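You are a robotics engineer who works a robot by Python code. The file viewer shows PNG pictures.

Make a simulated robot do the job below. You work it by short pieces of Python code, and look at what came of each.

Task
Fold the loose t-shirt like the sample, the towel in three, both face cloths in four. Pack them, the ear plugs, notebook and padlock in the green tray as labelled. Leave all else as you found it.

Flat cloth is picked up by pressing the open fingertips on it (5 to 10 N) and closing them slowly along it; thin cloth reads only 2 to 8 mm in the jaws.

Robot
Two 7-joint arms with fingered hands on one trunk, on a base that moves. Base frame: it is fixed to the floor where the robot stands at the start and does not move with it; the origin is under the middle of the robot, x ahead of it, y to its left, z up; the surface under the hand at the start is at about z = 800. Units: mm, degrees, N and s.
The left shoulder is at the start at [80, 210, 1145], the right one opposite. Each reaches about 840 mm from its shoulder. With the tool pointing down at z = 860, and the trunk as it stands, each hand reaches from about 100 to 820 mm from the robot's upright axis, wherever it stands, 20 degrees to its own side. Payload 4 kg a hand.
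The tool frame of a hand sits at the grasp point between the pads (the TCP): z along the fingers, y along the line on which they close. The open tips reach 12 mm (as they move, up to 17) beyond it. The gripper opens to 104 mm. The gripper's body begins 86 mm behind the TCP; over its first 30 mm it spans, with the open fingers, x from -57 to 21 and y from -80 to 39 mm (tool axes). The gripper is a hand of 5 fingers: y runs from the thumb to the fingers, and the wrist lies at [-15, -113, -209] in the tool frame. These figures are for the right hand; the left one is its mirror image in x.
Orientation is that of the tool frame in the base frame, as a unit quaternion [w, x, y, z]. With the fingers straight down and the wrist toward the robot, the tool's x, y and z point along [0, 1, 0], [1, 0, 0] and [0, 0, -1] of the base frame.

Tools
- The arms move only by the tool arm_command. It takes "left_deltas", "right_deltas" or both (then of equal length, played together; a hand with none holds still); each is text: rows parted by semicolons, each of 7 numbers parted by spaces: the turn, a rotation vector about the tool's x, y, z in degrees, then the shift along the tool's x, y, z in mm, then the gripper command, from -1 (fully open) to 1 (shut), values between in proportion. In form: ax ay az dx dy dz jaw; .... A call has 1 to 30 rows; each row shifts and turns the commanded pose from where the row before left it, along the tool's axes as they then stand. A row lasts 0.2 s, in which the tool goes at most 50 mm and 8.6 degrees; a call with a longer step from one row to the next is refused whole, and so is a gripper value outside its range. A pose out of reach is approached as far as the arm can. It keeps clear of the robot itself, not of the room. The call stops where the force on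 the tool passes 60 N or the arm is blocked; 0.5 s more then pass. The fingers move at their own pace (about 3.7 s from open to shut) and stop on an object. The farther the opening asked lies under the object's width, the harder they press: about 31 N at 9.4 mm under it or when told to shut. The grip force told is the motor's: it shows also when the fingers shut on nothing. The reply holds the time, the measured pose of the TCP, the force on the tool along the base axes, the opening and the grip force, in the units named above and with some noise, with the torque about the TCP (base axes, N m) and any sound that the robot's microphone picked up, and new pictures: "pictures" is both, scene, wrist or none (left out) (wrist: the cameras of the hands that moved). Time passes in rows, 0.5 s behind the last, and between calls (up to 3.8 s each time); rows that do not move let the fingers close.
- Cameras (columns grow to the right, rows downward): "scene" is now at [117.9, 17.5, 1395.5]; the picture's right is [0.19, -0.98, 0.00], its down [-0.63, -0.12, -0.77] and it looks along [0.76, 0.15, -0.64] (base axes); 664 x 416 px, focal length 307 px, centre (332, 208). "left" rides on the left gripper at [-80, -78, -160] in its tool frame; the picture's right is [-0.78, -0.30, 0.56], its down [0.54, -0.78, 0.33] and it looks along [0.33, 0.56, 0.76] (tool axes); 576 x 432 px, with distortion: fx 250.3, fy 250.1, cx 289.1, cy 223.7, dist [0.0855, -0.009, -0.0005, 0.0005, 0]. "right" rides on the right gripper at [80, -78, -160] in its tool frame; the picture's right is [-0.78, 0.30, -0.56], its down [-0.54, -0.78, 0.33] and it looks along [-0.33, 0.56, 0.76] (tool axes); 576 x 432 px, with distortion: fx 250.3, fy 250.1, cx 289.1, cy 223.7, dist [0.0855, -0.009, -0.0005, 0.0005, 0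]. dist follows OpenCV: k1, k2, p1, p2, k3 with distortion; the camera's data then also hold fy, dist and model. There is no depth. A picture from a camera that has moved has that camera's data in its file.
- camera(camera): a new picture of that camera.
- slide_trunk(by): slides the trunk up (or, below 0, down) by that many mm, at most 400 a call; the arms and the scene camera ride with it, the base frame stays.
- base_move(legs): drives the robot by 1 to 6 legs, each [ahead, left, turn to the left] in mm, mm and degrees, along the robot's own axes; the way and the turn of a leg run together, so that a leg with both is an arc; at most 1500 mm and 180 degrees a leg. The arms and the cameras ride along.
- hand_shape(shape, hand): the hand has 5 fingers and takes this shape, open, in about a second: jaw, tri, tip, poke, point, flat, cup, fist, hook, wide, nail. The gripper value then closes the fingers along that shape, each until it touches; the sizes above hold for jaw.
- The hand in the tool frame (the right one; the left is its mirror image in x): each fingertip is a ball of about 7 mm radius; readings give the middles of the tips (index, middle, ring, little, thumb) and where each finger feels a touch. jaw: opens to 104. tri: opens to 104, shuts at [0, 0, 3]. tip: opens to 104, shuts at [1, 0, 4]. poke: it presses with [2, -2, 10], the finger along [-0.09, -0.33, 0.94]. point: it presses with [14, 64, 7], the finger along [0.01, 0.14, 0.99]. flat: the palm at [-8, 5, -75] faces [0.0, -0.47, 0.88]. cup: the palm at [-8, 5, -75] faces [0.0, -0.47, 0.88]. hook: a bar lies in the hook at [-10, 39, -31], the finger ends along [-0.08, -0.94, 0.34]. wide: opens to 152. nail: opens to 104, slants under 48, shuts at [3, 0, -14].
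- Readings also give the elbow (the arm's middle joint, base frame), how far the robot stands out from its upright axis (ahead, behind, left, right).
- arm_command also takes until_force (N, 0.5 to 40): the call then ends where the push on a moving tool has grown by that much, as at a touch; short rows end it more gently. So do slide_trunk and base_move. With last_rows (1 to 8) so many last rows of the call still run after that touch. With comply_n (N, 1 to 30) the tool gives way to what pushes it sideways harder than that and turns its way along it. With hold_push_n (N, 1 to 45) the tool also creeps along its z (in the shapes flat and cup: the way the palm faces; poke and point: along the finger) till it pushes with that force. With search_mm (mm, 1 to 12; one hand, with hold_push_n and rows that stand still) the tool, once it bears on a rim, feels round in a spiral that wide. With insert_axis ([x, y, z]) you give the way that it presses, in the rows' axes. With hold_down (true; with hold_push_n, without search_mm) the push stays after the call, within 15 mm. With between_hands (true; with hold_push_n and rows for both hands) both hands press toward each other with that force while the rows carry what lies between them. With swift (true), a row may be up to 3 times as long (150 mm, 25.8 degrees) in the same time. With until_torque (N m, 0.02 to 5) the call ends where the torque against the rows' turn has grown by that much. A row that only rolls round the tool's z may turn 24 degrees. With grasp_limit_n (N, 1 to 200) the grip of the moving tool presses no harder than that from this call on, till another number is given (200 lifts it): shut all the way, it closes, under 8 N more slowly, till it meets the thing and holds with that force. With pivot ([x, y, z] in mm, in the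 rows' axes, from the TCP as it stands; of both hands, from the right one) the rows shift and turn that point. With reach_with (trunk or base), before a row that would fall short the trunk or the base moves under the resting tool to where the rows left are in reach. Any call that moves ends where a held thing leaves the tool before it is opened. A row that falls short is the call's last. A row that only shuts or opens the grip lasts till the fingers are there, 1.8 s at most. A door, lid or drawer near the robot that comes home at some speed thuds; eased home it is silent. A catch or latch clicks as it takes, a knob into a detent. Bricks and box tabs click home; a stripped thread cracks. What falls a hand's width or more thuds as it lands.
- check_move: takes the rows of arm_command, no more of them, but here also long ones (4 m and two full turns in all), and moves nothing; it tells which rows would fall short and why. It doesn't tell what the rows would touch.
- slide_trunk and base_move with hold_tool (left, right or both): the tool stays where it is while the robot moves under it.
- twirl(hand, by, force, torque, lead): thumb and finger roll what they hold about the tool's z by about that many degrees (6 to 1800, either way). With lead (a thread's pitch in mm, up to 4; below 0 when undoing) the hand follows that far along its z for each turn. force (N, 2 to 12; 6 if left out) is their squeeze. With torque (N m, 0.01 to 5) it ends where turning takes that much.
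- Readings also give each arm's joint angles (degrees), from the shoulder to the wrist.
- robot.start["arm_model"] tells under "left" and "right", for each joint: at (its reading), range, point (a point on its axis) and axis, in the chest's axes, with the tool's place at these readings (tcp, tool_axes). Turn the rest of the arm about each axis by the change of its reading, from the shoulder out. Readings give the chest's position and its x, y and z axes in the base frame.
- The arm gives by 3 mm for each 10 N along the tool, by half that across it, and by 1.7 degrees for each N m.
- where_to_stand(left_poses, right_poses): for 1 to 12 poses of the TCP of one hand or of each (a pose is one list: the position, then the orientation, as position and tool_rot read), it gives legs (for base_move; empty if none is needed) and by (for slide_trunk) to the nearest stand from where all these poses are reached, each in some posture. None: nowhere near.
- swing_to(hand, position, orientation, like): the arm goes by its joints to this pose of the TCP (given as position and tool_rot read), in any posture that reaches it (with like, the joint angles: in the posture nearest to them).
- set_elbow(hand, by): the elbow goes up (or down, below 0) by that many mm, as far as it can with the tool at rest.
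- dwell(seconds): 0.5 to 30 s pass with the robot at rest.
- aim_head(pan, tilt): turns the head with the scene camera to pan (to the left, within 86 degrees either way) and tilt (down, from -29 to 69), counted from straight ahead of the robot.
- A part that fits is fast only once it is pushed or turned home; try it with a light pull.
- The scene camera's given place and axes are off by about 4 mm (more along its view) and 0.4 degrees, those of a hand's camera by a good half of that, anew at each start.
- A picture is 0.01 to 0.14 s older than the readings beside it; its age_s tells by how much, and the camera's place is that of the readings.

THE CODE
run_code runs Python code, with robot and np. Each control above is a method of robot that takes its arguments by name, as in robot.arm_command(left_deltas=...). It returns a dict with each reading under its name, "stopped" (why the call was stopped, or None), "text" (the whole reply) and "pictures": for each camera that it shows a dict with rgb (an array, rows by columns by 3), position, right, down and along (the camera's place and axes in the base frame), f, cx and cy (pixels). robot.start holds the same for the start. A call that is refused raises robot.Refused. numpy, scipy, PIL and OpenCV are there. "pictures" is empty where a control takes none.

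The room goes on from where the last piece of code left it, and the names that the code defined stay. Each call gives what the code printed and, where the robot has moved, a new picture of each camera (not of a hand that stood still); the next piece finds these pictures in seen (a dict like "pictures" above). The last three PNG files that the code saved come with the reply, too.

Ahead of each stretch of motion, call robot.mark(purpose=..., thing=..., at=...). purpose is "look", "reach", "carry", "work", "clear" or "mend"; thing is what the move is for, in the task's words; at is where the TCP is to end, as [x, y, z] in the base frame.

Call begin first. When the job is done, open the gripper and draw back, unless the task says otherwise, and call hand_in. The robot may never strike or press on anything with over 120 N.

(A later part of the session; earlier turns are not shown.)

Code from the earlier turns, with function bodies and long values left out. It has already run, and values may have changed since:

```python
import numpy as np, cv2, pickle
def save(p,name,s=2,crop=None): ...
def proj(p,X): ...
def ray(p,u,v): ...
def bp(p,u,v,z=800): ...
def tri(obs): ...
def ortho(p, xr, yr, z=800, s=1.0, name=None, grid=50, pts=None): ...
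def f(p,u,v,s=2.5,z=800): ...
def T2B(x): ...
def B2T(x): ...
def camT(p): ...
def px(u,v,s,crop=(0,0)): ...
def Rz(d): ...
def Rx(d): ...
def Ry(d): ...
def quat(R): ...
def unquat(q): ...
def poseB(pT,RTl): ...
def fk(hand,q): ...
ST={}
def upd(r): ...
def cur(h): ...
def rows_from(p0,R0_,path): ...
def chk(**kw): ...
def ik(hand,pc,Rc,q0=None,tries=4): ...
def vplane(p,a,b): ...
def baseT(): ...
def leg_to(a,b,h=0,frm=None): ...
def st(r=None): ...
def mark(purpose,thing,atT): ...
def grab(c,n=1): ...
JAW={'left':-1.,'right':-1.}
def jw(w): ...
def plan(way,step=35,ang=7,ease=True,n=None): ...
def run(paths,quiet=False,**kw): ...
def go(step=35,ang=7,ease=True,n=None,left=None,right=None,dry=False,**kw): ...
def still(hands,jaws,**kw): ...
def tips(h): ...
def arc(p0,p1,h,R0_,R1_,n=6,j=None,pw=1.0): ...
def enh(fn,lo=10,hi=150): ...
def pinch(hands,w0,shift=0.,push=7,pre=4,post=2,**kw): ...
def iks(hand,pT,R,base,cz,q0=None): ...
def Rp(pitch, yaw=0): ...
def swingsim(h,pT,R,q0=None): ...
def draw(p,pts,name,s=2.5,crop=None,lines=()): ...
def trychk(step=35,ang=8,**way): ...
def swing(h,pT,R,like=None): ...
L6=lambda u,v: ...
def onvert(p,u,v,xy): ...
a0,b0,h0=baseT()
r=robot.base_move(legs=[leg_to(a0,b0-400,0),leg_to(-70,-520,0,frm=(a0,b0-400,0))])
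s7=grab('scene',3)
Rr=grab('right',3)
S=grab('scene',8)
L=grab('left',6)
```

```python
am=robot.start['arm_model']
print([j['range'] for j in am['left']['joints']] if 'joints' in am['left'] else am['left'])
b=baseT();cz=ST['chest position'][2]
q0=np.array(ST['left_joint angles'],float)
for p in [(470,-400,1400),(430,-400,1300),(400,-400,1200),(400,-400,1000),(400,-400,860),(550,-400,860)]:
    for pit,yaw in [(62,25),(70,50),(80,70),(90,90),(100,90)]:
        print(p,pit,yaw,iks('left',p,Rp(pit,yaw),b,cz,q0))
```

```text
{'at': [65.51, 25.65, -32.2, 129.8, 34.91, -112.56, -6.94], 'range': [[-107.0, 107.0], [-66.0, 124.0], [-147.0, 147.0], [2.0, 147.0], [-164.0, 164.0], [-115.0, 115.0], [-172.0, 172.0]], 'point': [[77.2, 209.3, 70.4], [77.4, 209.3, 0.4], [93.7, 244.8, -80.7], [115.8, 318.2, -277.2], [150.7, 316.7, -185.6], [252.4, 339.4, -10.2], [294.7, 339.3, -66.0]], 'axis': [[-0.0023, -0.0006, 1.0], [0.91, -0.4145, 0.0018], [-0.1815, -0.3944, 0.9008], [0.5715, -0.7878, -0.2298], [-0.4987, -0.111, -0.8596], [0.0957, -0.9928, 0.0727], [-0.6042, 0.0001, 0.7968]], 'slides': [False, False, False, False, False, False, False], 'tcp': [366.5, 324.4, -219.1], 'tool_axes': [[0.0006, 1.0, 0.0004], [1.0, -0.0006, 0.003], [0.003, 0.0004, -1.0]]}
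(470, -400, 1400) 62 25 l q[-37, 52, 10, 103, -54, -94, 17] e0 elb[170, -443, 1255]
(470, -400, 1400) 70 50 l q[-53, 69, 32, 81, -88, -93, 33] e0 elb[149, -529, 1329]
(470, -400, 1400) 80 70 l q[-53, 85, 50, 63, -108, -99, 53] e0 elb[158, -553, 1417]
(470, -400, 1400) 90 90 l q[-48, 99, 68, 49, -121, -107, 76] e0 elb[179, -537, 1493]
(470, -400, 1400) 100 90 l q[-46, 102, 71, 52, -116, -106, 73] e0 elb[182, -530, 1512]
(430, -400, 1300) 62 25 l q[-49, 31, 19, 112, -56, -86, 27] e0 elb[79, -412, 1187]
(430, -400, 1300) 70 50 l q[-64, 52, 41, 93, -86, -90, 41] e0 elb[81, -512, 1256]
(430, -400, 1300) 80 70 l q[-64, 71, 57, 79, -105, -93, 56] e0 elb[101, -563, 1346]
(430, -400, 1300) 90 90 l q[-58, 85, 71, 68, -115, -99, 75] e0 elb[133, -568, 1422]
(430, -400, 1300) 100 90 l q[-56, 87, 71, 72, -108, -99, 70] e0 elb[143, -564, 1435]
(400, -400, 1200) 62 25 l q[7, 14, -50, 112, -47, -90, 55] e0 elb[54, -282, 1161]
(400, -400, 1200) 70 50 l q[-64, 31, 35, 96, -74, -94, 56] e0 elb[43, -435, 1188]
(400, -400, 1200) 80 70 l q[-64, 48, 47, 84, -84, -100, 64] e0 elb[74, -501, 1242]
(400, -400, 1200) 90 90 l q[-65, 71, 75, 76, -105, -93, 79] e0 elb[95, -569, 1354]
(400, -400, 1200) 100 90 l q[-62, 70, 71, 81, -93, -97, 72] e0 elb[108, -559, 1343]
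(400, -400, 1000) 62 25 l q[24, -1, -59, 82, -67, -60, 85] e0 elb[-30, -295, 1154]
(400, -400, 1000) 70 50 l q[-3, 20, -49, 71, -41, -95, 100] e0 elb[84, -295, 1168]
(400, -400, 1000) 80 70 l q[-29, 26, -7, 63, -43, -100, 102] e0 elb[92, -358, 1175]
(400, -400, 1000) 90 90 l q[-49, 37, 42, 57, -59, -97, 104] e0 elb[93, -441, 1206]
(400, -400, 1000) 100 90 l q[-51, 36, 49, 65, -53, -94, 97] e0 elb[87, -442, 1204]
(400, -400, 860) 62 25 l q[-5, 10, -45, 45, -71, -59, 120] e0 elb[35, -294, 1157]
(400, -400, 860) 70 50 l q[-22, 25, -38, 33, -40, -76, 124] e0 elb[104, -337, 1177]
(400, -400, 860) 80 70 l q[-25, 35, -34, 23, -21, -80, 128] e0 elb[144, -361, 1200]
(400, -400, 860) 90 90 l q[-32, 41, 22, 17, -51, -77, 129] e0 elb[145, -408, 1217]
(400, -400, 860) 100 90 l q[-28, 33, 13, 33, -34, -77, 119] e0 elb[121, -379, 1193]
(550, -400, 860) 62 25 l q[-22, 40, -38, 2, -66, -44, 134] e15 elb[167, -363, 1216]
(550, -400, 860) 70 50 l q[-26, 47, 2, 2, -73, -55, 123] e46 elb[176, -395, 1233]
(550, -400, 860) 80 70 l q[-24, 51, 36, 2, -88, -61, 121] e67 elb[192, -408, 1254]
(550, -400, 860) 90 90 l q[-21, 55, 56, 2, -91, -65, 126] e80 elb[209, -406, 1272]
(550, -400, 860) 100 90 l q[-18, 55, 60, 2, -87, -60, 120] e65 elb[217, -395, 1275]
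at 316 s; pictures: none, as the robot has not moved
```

```python
def Rh(pitch,yaw,roll): return Rp(pitch,yaw)@Rz(roll)
qr=np.array(ST['right_joint angles'],float)
for p in [(350,-380,1130),(350,-450,1130),(350,-380,1050)]:
    for pit,yaw,roll in [(0,75,90),(15,75,80),(15,90,80),(15,60,80),(25,75,65)]:
        print(p,pit,yaw,roll,iks('right',p,Rh(pit,yaw,roll),b,cz,qr))
for p in [(390,-330,1330),(390,-380,1330),(390,-330,1250)]:
    for pit,yaw in [(62,35),(66,45),(70,55)]:
        print(p,pit,yaw,iks('left',p,Rp(pit,yaw),b,cz,q0))
```

```text
(350, -380, 1130) 0 75 90 r q[56, -25, -67, 82, 102, -28, -39] e0 elb[-97, -625, 1184]
(350, -380, 1130) 15 75 80 r q[45, -16, -68, 89, 77, -14, -21] e0 elb[-86, -673, 1168]
(350, -380, 1130) 15 90 80 r q[-7, 0, -22, 85, 85, -25, -14] e0 elb[-24, -733, 1154]
(350, -380, 1130) 15 60 80 r q[55, -39, -64, 88, 108, -14, -73] e0 elb[-134, -575, 1225]
(350, -380, 1130) 25 75 65 r q[35, -9, -64, 91, 67, -13, -20] e0 elb[-63, -708, 1158]
(350, -450, 1130) 0 75 90 r q[44, -21, -48, 88, 98, -35, -29] e0 elb[-106, -650, 1179]
(350, -450, 1130) 15 75 80 r q[28, -17, -41, 95, 81, -26, -22] e0 elb[-104, -687, 1171]
(350, -450, 1130) 15 90 80 r q[28, -6, -38, 90, 83, -43, -18] e0 elb[-55, -713, 1157]
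(350, -450, 1130) 15 60 80 r q[38, -29, -50, 96, 99, -12, -50] e0 elb[-141, -638, 1198]
(350, -450, 1130) 25 75 65 r q[28, -15, -41, 96, 76, -30, -33] e0 elb[-94, -692, 1167]
(350, -380, 1050) 0 75 90 r q[72, -26, -69, 62, 109, -42, -57] e0 elb[-69, -597, 1188]
(350, -380, 1050) 15 75 80 r q[63, -23, -69, 72, 102, -29, -60] e0 elb[-82, -620, 1181]
(350, -380, 1050) 15 90 80 r q[82, -17, -86, 68, 86, -44, -43] e0 elb[-40, -637, 1168]
(350, -380, 1050) 15 60 80 r q[67, -40, -59, 70, 115, -30, -88] e0 elb[-103, -548, 1229]
(350, -380, 1050) 25 75 65 r q[61, -19, -72, 74, 99, -28, -69] e0 elb[-75, -641, 1173]
(390, -330, 1330) 62 35 l q[-35, 31, 7, 121, -58, -99, 24] e0 elb[105, -386, 1187]
(390, -330, 1330) 66 45 l q[-47, 39, 21, 114, -71, -99, 25] e0 elb[106, -438, 1210]
(390, -330, 1330) 70 55 l q[-56, 48, 33, 106, -84, -97, 30] e0 elb[104, -486, 1242]
(390, -380, 1330) 62 35 l q[-48, 34, 12, 115, -67, -98, 28] e0 elb[93, -420, 1195]
(390, -380, 1330) 66 45 l q[-61, 44, 29, 108, -81, -95, 30] e0 elb[79, -480, 1226]
(390, -380, 1330) 70 55 l q[-68, 55, 43, 100, -94, -92, 37] e0 elb[68, -530, 1270]
(390, -330, 1250) 62 35 l q[-21, 15, -9, 119, -54, -92, 42] e0 elb[49, -322, 1159]
(390, -330, 1250) 66 45 l q[-43, 23, 15, 113, -63, -97, 42] e0 elb[62, -375, 1170]
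(390, -330, 1250) 70 55 l q[-63, 36, 42, 106, -78, -92, 42] e0 elb[56, -456, 1202]
at 316 s; pictures: none, as the robot has not moved
```

```python
def armpts(hand,q,base,cz):
    p,R,pts=fk(hand,q);Rb=Rz(base[2]);o=np.array([base[0],base[1],cz])
    return Rb@p+o,Rb@R,pts@Rb.T+o
def segdist(a0,a1,b0,b1):
    t=np.linspace(0,1,40)[:,None];A=a0+(a1-a0)*t;B=b0+(b1-b0)*t
    return np.linalg.norm(A[:,None]-B[None],axis=2).min()
def handcam(h,p,R,ref):
    sg=-1 if h=='left' else 1
    c=dict(ref);p0,R0=cur(h);M=R@R0.T
    c['position']=np.array(p)+M@(ref['position']-p0)
    for k in('right','down','along'): c[k]=M@ref[k]
    return c
Q0=onvert(S,*px(268,745,6,(240,80)),(426,-320));print('Q est',Q0)
for p,pit,yaw in [((385,-385,1340),64,40),((400,-340,1320),72,38),((400,-340,1300),74,45),((400,-300,1300),74,45),((400,-360,1300),74,35)]:
    R=Rp(pit,yaw);pc=np.array(p)-[b[0],b[1],cz];q,e=ik('left',pc,R,q0);_,_,pts=armpts('left',q,b,cz)
    Q=np.array(p)+Rz(yaw+10)@np.array([-47,20,-197])
    print(p,pit,yaw,q.round(),'Q',Q.round(),'forearm dist to ray',round(segdist(S['position'],Q,pts[3],pts[5])),'in left cam',proj(handcam('left',p,R,L),Q).round(),'scene',proj(S,Q).round())
```

```text
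Q est [ 429. -328. 1192.]
(385, -385, 1340) 64 40 [-69.  46.  37. 111. -83. -88.  26.] Q [ 339. -408. 1143.] forearm dist to ray 46 in left cam [422. 441.] scene [314. 257.]
(400, -340, 1320) 72 38 [-51.  43.  30. 114. -65. -96.  17.] Q [ 354. -362. 1123.] forearm dist to ray 20 in left cam [410. 405.] scene [294. 253.]
(400, -340, 1300) 74 45 [-53.  43.  32. 109. -70. -97.  25.] Q [ 357. -367. 1103.] forearm dist to ray 28 in left cam [407. 397.] scene [298. 257.]
(400, -300, 1300) 74 45 [-47.  41.  33. 113. -65. -96.  20.] Q [ 357. -327. 1103.] forearm dist to ray 19 in left cam [407. 397.] scene [280. 255.]
(400, -360, 1300) 74 35 [-51.  40.  27. 113. -61. -98.  20.] Q [ 353. -379. 1103.] forearm dist to ray 13 in left cam [407. 397.] scene [303. 259.]
at 316 s; pictures: none, as the robot has not moved
```

```python
mark('reach','towel',(320,-505,1115))
r=go(left=[((420,-355,1385),Rp(68,15),None),((388,-370,1300),Rp(74,40),None)],
     right=[((290,-660,1105),Rh(35,50,40),jw(62)),((315,-508,1115),Rh(10,74,80),jw(54))],step=22,ang=5)
```

```text
left [ 387.8 -369.8 1299.8] rv [  5.8 -15.4  39.5] F [ 0.6 -0.6  0.3] w 4.3 gf 19.9 elb [ 133. -392. 1202.] q [-33, 37, 0, 112, -57, -113, 32]
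right [ 315.4 -507.8 1114.7] rv [ 77.8 -18.1  -5. ] F [ 1.8  4.5 -3.9] w 54.5 gf 0.1 elb [ -86. -533. 1232.] q [70, -39, -36, 96, 74, -69, -41]
base [-8.54e+01 -5.13e+02 -3.00e-01] chest z 1454.0 t 320.0
at 320 s; pictures: scene, right, left
```

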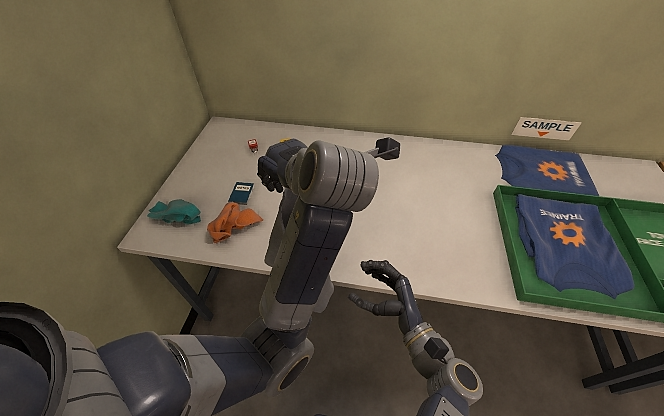

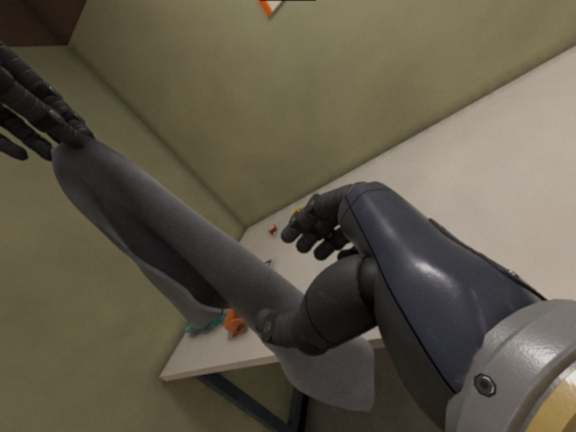

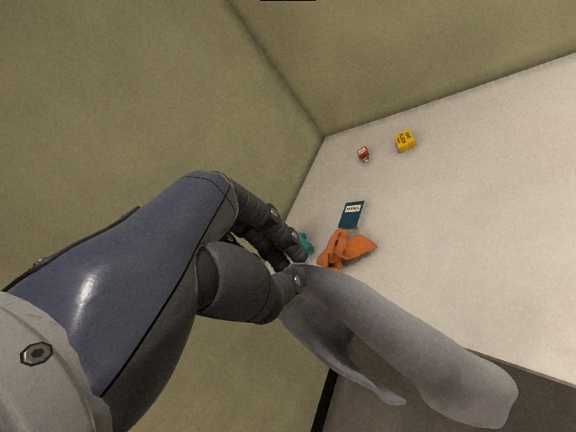

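```python
L=grab('left',1);Rr=grab('right',1);L2=grab('left',1);R2=grab('right',1)
L=grab('left',4);Rr=grab('right',4)
save(L,'l.png',5,(260,240,500,432));enh('l.png',10,170)
save(Rr,'r.png',4,(30,120,330,390));enh('r.png',10,130)
print(np.abs(L['rgb'].astype(float)-L2['rgb']).mean())
```

```text
6.338079507458848
at 322 s; pictures: l.png, r.png
```

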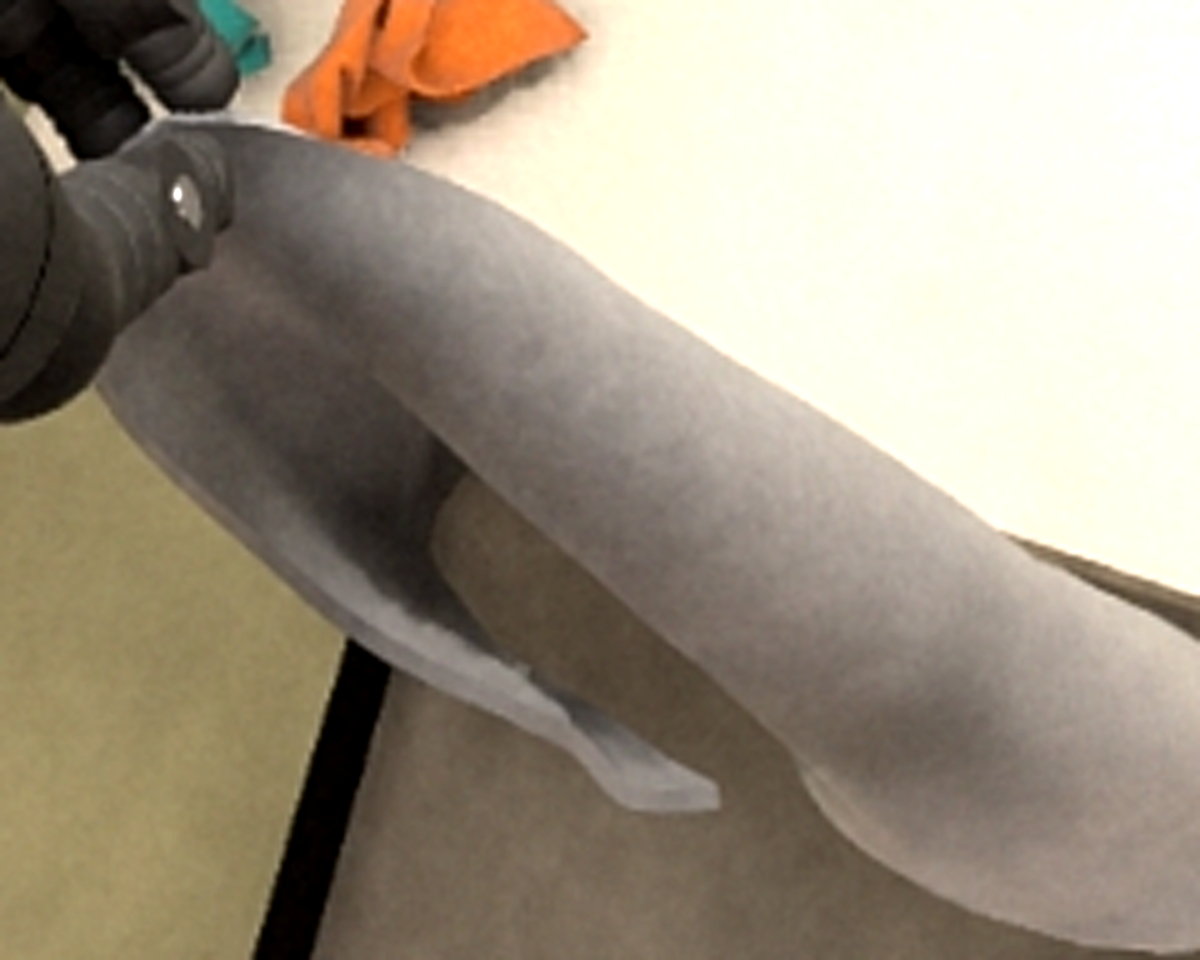

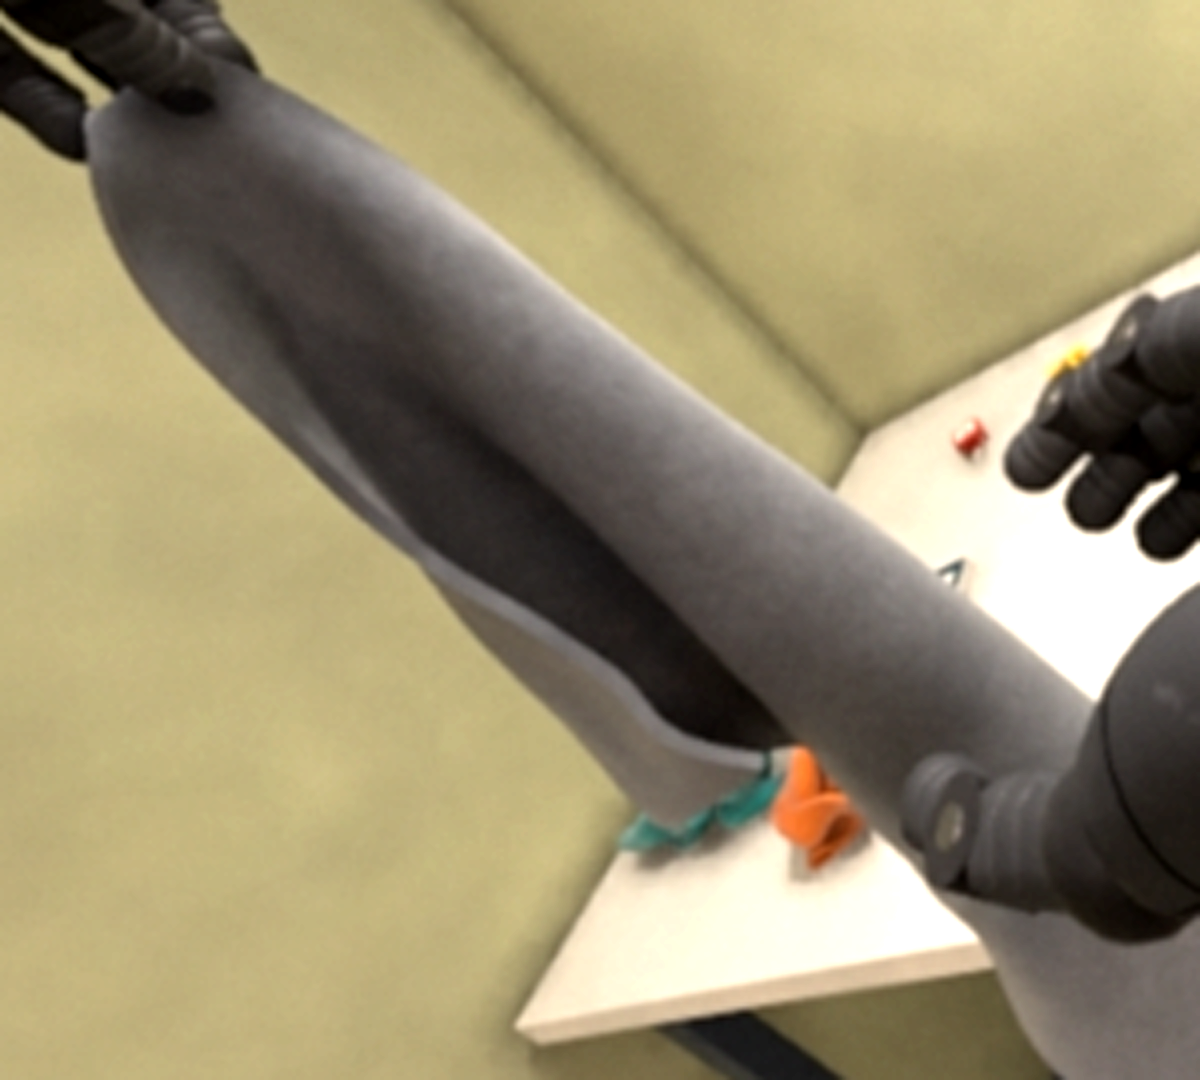

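```python
cl=(260,240);cr=(30,120)
def T2(ul,vl,ur,vr): return tri([(L,*px(ul,vl,5,cl)),(Rr,*px(ur,vr,4,cr))])
print('tip',T2(717,797,765,762))
print('long-edge kink',T2(628,808,668,826), T2(628,808,680,738))
# epipolar lines: for points on the short edge in the right picture, show them in the left picture
lines=[]
for (u,v),col in zip([(765,762),(680,738),(620,678),(430,555),(668,826),(620,790)],[(255,0,0),(0,255,0),(0,0,255),(255,255,0),(255,0,255),(0,255,255)]):
    d=ray(Rr,*px(u,v,4,cr));lines.append((Rr['position']+d*200,Rr['position']+d*450,col))
draw(L,[],'l.png',5,(260,240,500,432),lines)
print(Rr['position'],L['position'])
```

```text
tip (array([ 336.5, -379.5, 1080.5]), array([1., 1.]))
long-edge kink (array([ 321.7, -361. , 1085.5]), array([6., 6.])) (array([ 328.4, -372.9, 1104.2]), array([0.7, 0.7]))
[ 187.81552977 -621.78081088 1207.5       ] [ 348.26431765 -508.43899836 1431.4       ]
at 322 s; pictures: l.png
```

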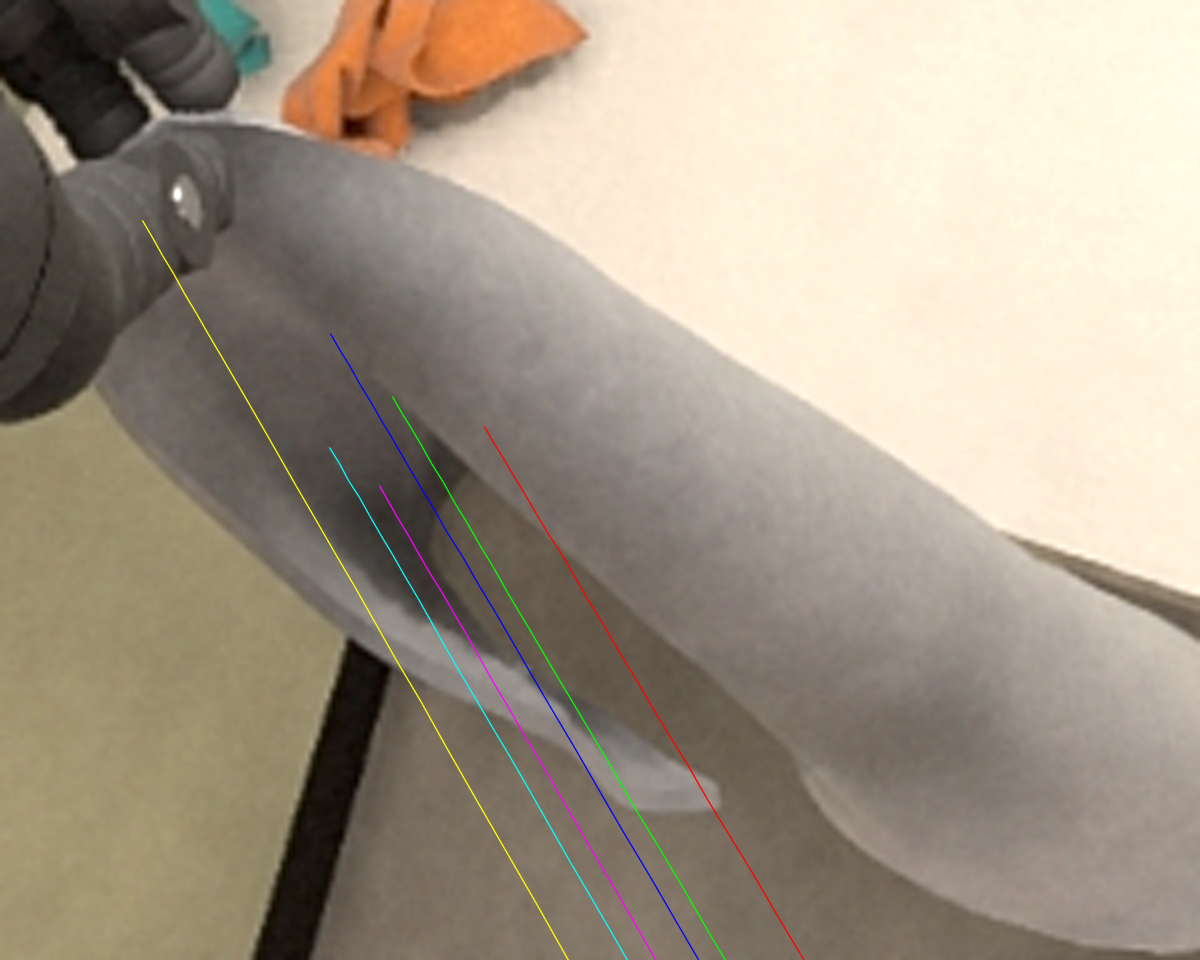

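```python
print('short edge',T2(560,712,620,678),T2(375,625,430,555))
print('long edge?',T2(480,650,668,826),T2(425,555,668,826),T2(520,720,668,826))
# main tube silhouette near the corner
for (ul,vl) in [(600,590),(700,670),(790,750)]:
    print(onvert(L,*px(ul,vl,5,cl),(375,-375)))
S=grab('scene',3);draw(S,[(336.5,-379.5,1080.5),(328.4,-372.9,1104.2)],'s.png',5,(240,180,420,340))
```

```text
short edge (array([ 338. , -362.9, 1123.5]), array([0.6, 0.6])) (array([ 338.4, -350.8, 1179.8]), array([0.1, 0.1]))
long edge? (array([ 340.4, -311. , 1065.4]), array([0.6, 0.6])) (array([ 356.3, -278.6, 1050.6]), array([0.7, 0.7])) (array([ 330.6, -330.7, 1074.5]), array([0.5, 0.5]))
[ 363. -374. 1141.]
[ 359. -374. 1085.]
[ 353. -374. 1025.]
at 322 s; pictures: s.png
```

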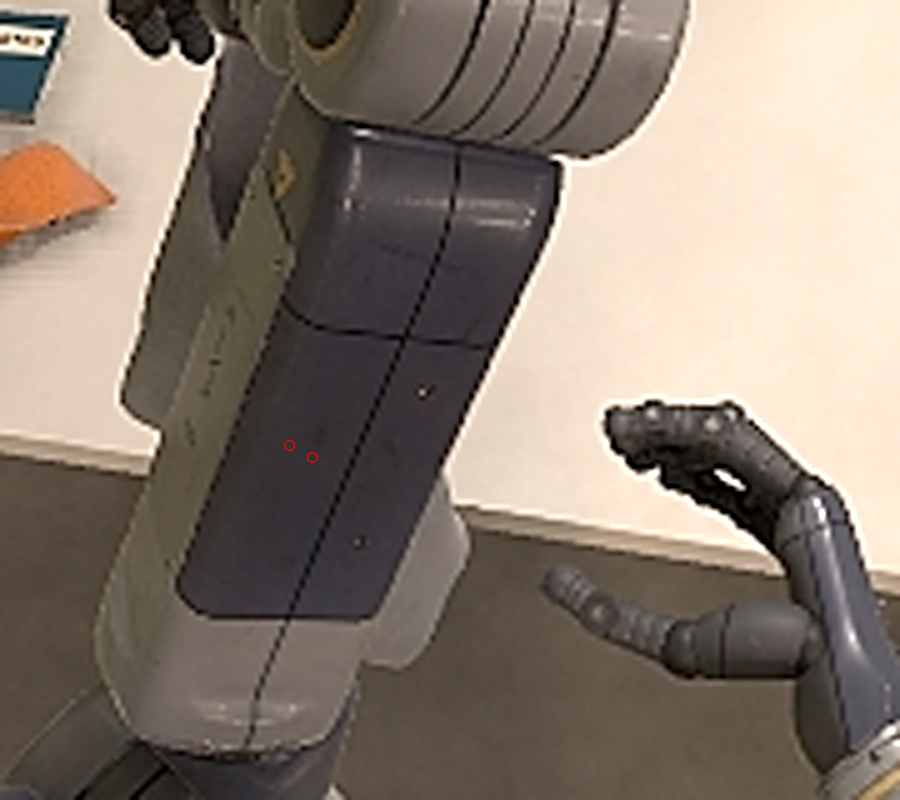

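```python
mark('reach','towel',(327,-356,1095))
r=go(right=[((318,-420,1110),Rh(14,78,86),jw(44)),((327,-356,1095),Rh(15,79,88),jw(40))],step=20,ang=5)
L=grab('left',2);Rr=grab('right',2)
save(L,'l.png',5,(260,240,500,432));enh('l.png',10,170)
save(Rr,'r.png',4,(130,130,400,390));enh('r.png',10,130)
```

```text
left [ 387.9 -369.  1299.9] rv [  5.8 -15.4  39.5] F [ 0.8 -1.2 -0.1] w 4.3 gf 19.7 elb [ 134. -392. 1202.] q [-33, 37, 0, 112, -57, -113, 32]
right [ 326.4 -357.4 1095.4] rv [74.8 -8.6 -7.7] F [ 4.5  2.  -2.9] w 39.9 gf 0.0 elb [ -81. -486. 1282.] q [76, -53, -51, 86, 56, -51, -45]
base [-8.54e+01 -5.13e+02 -3.00e-01] chest z 1453.4 t 325.1
at 326 s; pictures: scene, right, l.png, r.png
```

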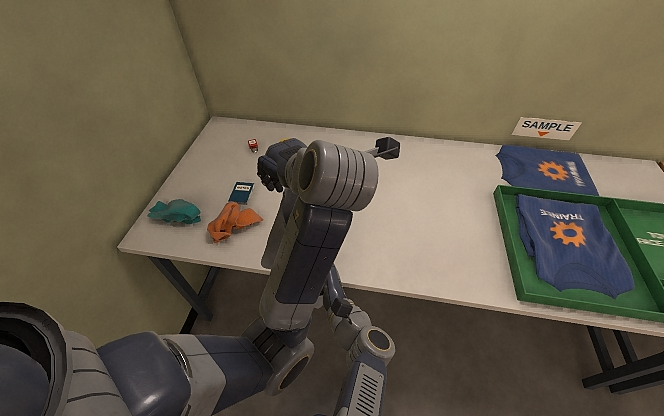

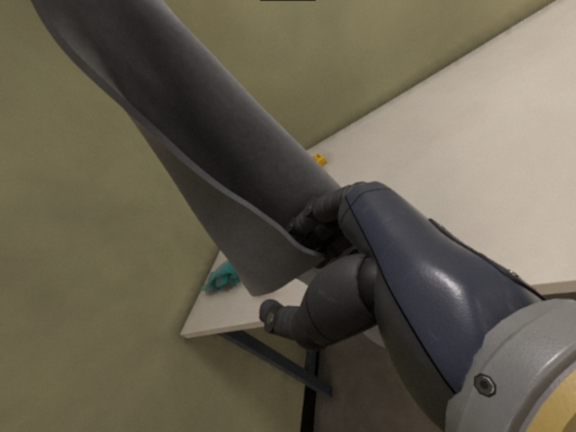

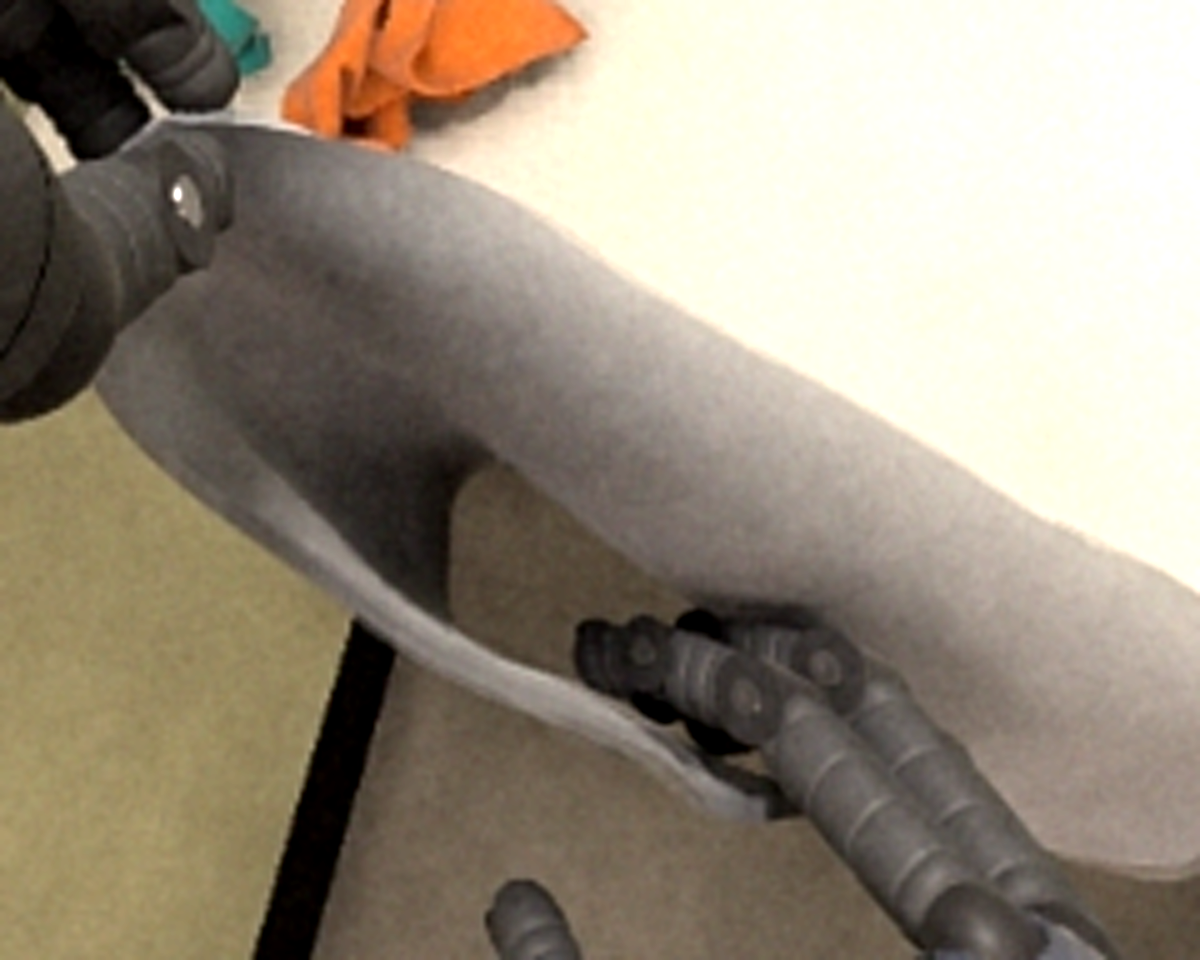

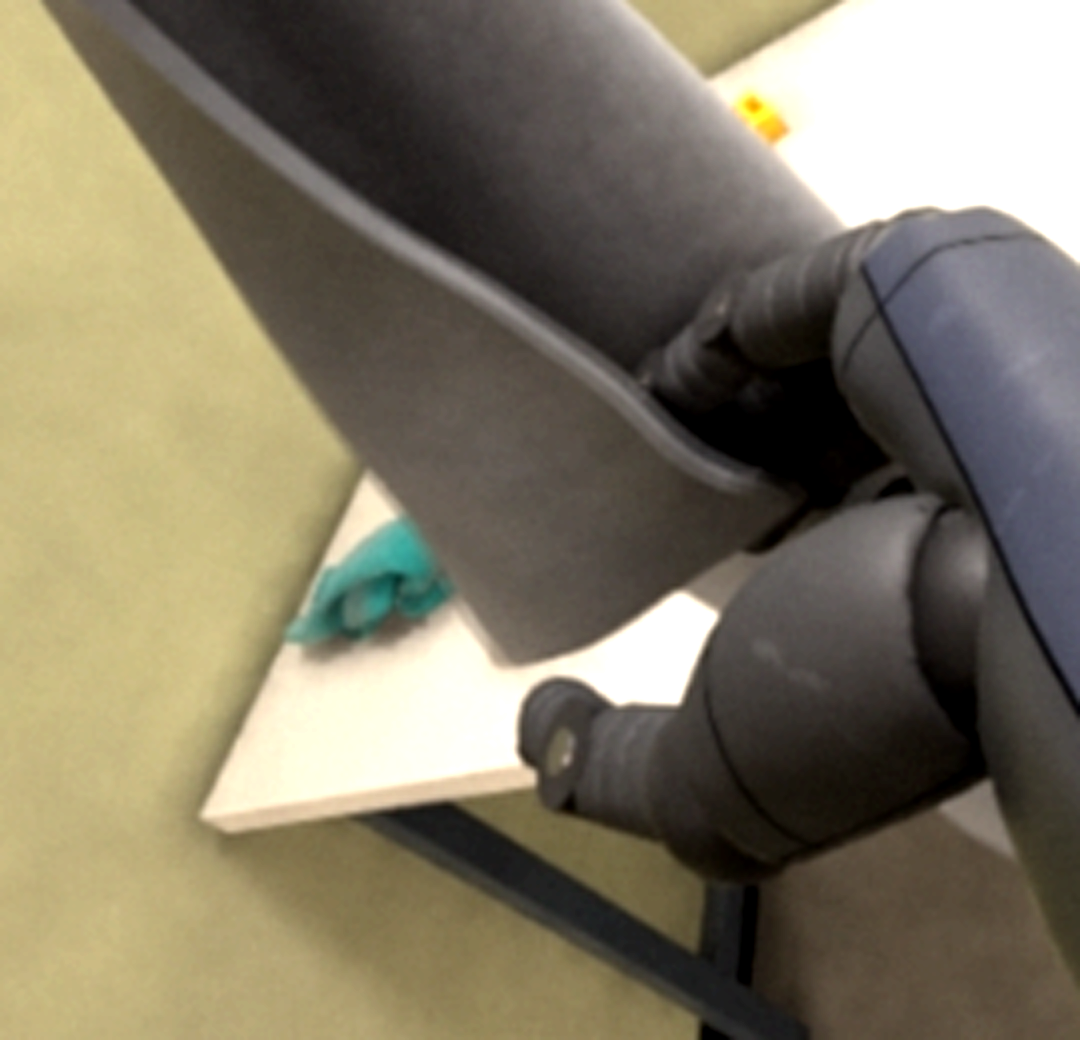

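```python
cr=(130,130)
p,R=cur('right')
for ul,vl,ur,vr in [(790,808,805,497),(740,808,735,480),(640,740,640,415)]:
    X,res=T2(ul,vl,ur,vr);print(X,res,'tool',(R.T@(X-p)).round(1))
# long edge points on the plane y_tool=12
for ur,vr in [(745,550),(660,600),(560,658)]:
    d=ray(Rr,*px(ur,vr,4,cr));o=R.T@(Rr['position']-p);d=R.T@d
    print([(o+d*(y-o[1])/d[1]).round() for y in (5,12)])
```

```text
[ 341.3 -391.7 1083.2] [3.1 3.1] tool [-20.4  20.5 -26.6]
[ 336.6 -387.  1097.7] [3.8 3.8] tool [ -5.2  15.6 -26.7]
[ 340.4 -375.7 1116.6] [1.3 1.3] tool [ 16.   17.9 -20.1]
[array([-12.,   5., -20.]), array([-20.,  12.,  -8.])]
[array([-19.,   5.,  16.]), array([-28.,  12.,  31.])]
[array([-30.,   5.,  77.]), array([-40.,  12.,  97.])]
at 326 s; pictures: none, as the robot has not moved
```

```python
mark('reach','towel',(332,-358,1095))
rows=['0 0 0 0 %.2f -0.4 %.3f'%(1.0,j) for j in np.linspace(jw(40),1,7)[1:]]+['0 0 0 0 0 0 1']*3
r=robot.arm_command(right_deltas='; '.join(rows),grasp_limit_n=20);JAW['right']=1.;st(r)
L=grab('left',2);Rr=grab('right',2)
save(L,'l.png',5,(260,240,500,432));enh('l.png',10,170)
save(Rr,'r.png',4,(130,130,400,390));enh('r.png',10,130)
```

```text
left [ 387.9 -368.9 1299.9] rv [  5.8 -15.4  39.5] F [ 0.8 -1.2 -0.2] w 4.3 gf 19.8 elb [ 134. -392. 1202.] q [-33, 37, 0, 112, -57, -113, 32]
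right [ 332.3 -360.1 1096.6] rv [74.7 -8.5 -7.5] F [ 2.7  1.5 -1.9] w 0.0 gf 20.1 elb [ -75. -486. 1280.] q [77, -52, -52, 86, 56, -51, -44]
base [-8.54e+01 -5.13e+02 -3.00e-01] chest z 1453.4 t 327.9
at 328 s; pictures: scene, right, l.png, r.png
```

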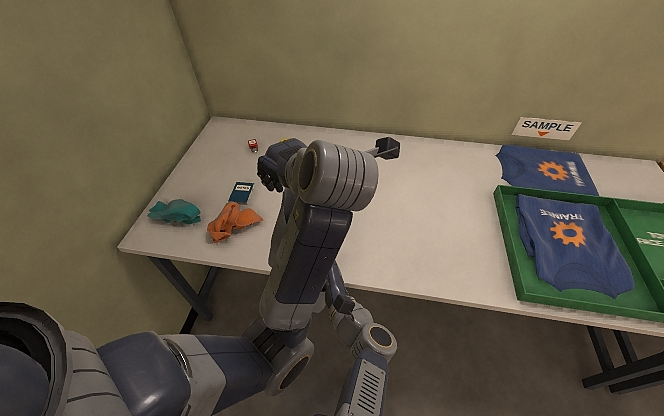

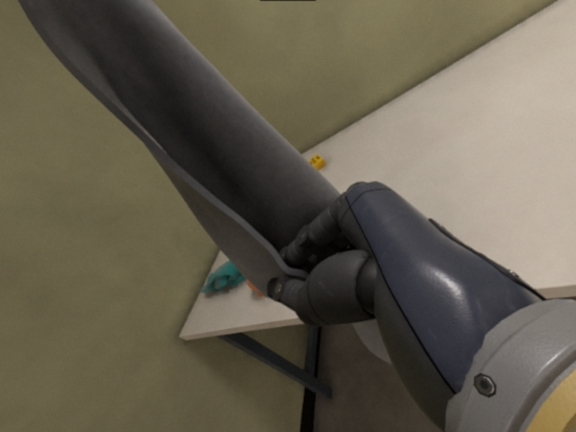

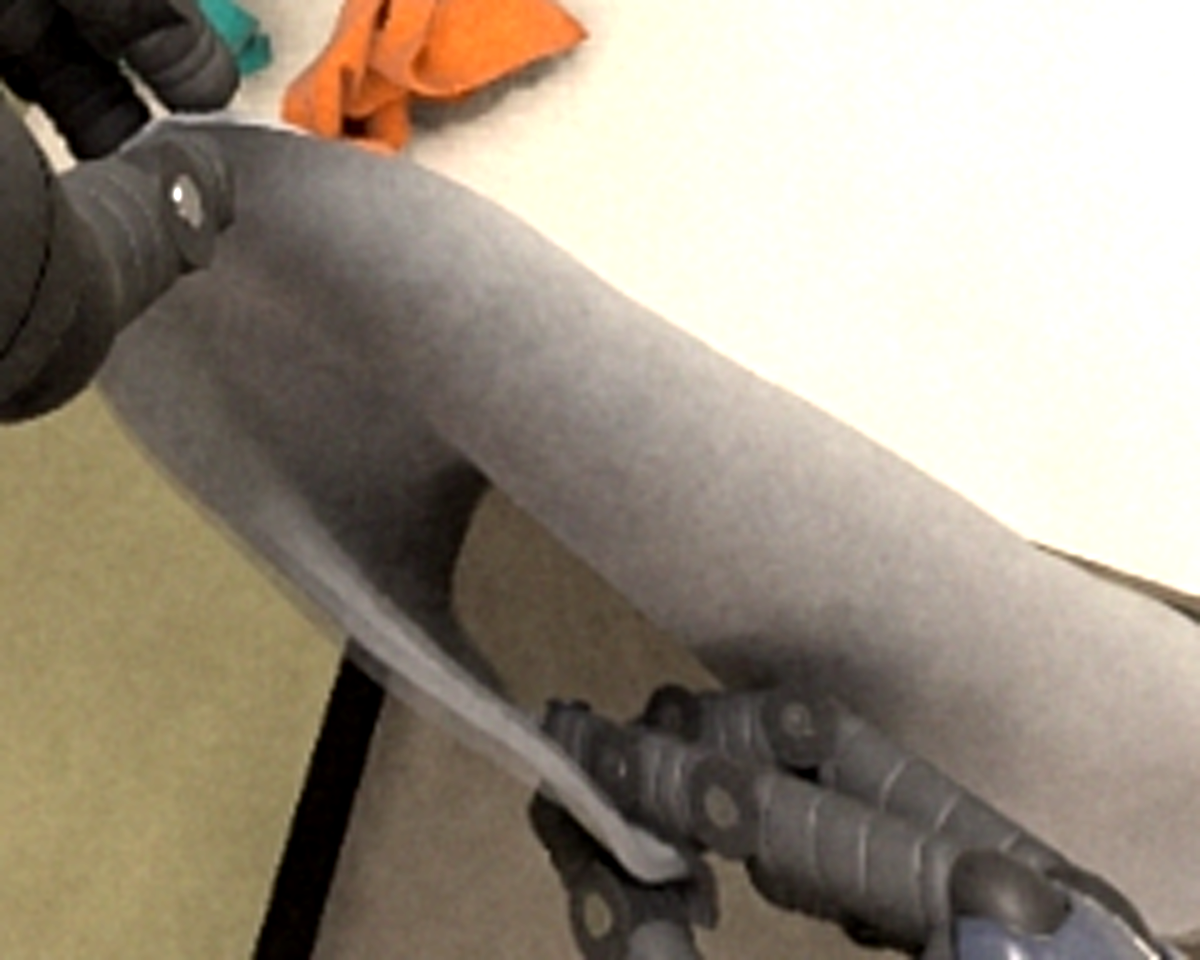

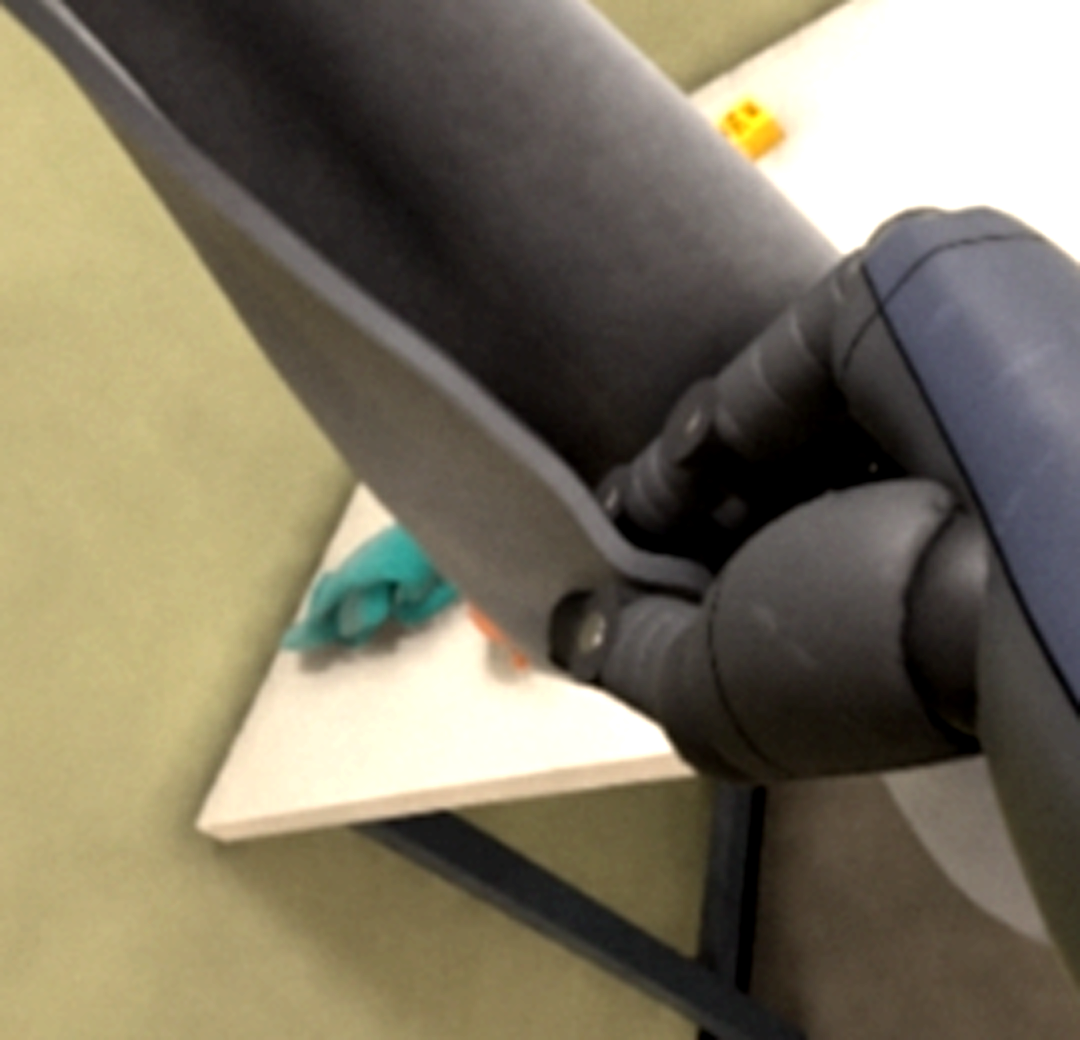

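```python
WL=[((386,-345,1190),Rp(82,62),None),((385,-325,1040),Rp(90,88),None)]
WR=[((345,-455,1045),Rh(30,45,45),None),((380,-528,1040),Rh(48,12,0),None)]
pa=plan({'left':WL,'right':WR},22,5)
print([int(np.linalg.norm(l[0]-r[0])) for l,r in zip(pa['left'],pa['right'])])
trychk(22,5,left=WL,right=WR)
for a0,cz_ in [(200,1400),(200,1350),(200,1300)]:
    bb=(a0,-513,0)
    for a_,z_ in [(675,900),(800,880),(900,880),(760,960),(610,830)]:
        print(a0,cz_,a_,z_,iks('left',(a_,-325,z_),Rp(90,88),bb,cz_,[-30,37,0,60,-50,-100,100]),iks('right',(a_,-528,z_),Rp(50,12),bb,cz_,[60,-16,0,90,60,-70,-60]))
```

```text
[210, 209, 208, 206, 203, 200, 197, 193, 189, 185, 181, 179, 178, 179, 183, 189, 197, 203]
18 ['every row is in reach']
200 1400 675 900 l q[-45, 28, 43, 61, -55, -88, 99] e0 elb[358, -402, 1128] r q[77, -35, -52, 69, 107, -31, -151] e0 elb[220, -549, 1162]
200 1400 800 880 l q[-15, 58, 25, 2, -62, -73, 118] e6 elb[512, -376, 1227] r q[6, 23, -59, 41, 78, 31, -43] e0 elb[386, -751, 1121]
200 1400 900 880 l q[-13, 61, 53, 2, -91, -65, 115] e76 elb[526, -376, 1247] r q[-18, 44, -31, 2, 44, 31, -10] e11 elb[468, -674, 1173]
200 1400 760 960 l q[-30, 44, 32, 47, -58, -90, 96] e0 elb[442, -409, 1172] r q[89, -19, -91, 71, -61, 5, 40] e0 elb[256, -625, 1117]
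200 1400 610 830 l q[-54, 16, 43, 61, -47, -84, 110] e0 elb[307, -367, 1108] r q[79, -35, -37, 54, 109, -48, -164] e0 elb[230, -544, 1164]
200 1350 675 900 l q[-45, 28, 40, 70, -54, -95, 93] e0 elb[359, -402, 1078] r q[66, -35, -53, 81, 102, -21, -138] e0 elb[189, -563, 1112]
200 1350 800 880 l q[-20, 54, 25, 21, -58, -82, 107] e0 elb[493, -390, 1159] r q[15, 20, -61, 56, 91, 26, -65] e0 elb[363, -765, 1065]
200 1350 900 880 l q[-13, 66, 49, 2, -86, -71, 112] e58 elb[535, -378, 1215] r q[-7, 38, -40, 26, 67, 22, -34] e0 elb[450, -715, 1104]
200 1350 760 960 l q[-36, 48, 44, 54, -68, -92, 88] e0 elb[442, -440, 1139] r q[85, -21, -89, 82, 21, -7, -43] e0 elb[248, -619, 1070]
200 1350 610 830 l q[-60, 15, 48, 72, -48, -91, 104] e0 elb[299, -369, 1058] r q[70, -41, -36, 70, 106, -41, -156] e0 elb[195, -532, 1133]
200 1300 675 900 l q[-49, 32, 46, 77, -60, -99, 86] e0 elb[364, -425, 1039] r q[43, -24, -53, 92, -16, -1, -4] e0 elb[169, -644, 1031]
200 1300 800 880 l q[-27, 55, 44, 34, -72, -85, 97] e0 elb[482, -425, 1117] r q[104, -30, -92, 68, 75, -13, -111] e0 elb[295, -573, 1041]
200 1300 900 880 l q[-13, 70, 46, 2, -82, -76, 109] e43 elb[544, -380, 1184] r q[-8, 32, -23, 43, 85, 12, -70] e0 elb[421, -711, 1036]
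200 1300 760 960 l q[-39, 52, 48, 60, -73, -95, 82] e0 elb[448, -458, 1107] r q[85, -24, -90, 91, 4, -15, -28] e0 elb[247, -606, 1025]
200 1300 610 830 l q[-67, 19, 58, 81, -52, -96, 96] e0 elb[296, -389, 1013] r q[61, -44, -37, 83, 105, -33, -148] e0 elb[160, -537, 1096]
at 332 s; pictures: scene
```

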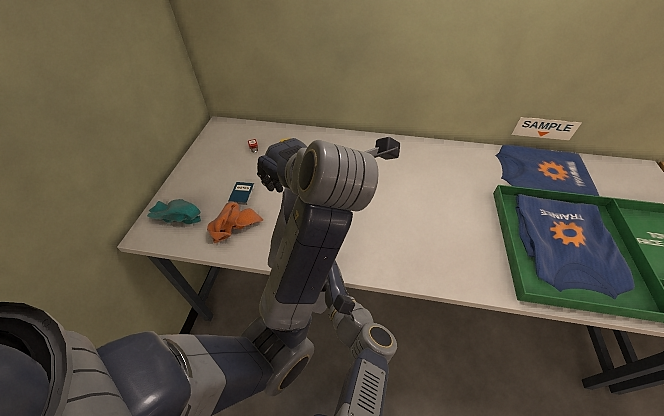

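```python
WL=[((386,-345,1200),Rp(82,62),None),((395,-325,1060),Rp(90,86),None)]
WR=[((350,-460,1050),Rh(38,45,42),None),((392,-530,1060),Rh(66,12,0),None)]
mark('work','towel',(392,-530,1060))
r=go(left=WL,right=WR,step=22,ang=5)
```

```text
left [ 394.4 -326.9 1060.1] rv [ 0.   0.2 86. ] F [ 1.  -0.4 -0.4] w 4.5 gf 19.8 elb [  83. -409. 1187.] q [-45, 30, 38, 79, -57, -102, 85]
right [ 391.  -530.3 1060.1] rv [  2.4 -23.7  11.6] F [ 0.3  1.5 -0.4] w 0.0 gf 20.4 elb [ -56. -471. 1294.] q [82, -56, -58, 100, 17, -30, -79]
base [-8.54e+01 -5.13e+02 -3.00e-01] chest z 1453.5 t 336.5
at 337 s; pictures: scene, right, left
```

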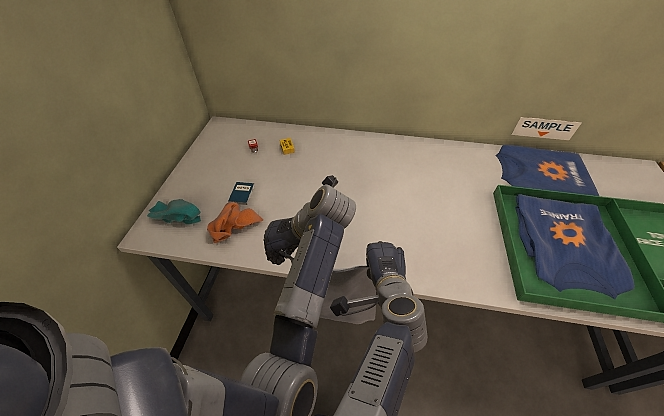

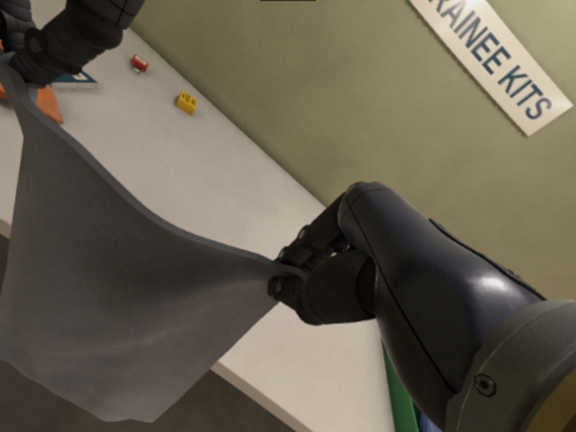

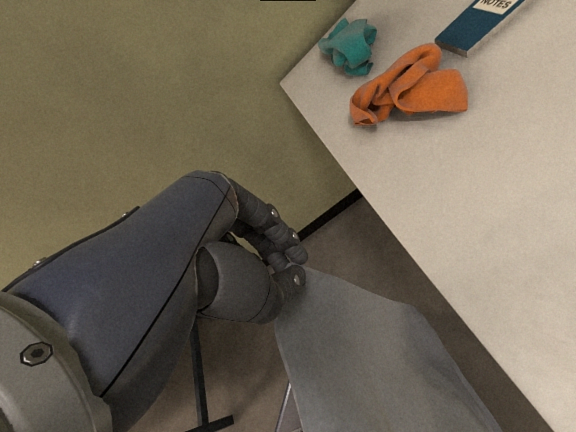

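```python
S=grab('scene',3);L=grab('left',2);Rr=grab('right',2)
save(S,'s.png',6,(250,220,440,360));enh('s.png',10,170)
save(Rr,'r.png',3,(0,0,360,432));enh('r.png',10,150)
print(S['position'],Rr['position'],L['position'])
```

```text
[  23.95654752 -497.96282374 1689.6       ] [ 242.11936711 -478.70602886 1174.3       ] [ 469.84027569 -410.40055474 1219.6       ]
at 339 s; pictures: s.png, r.png
```

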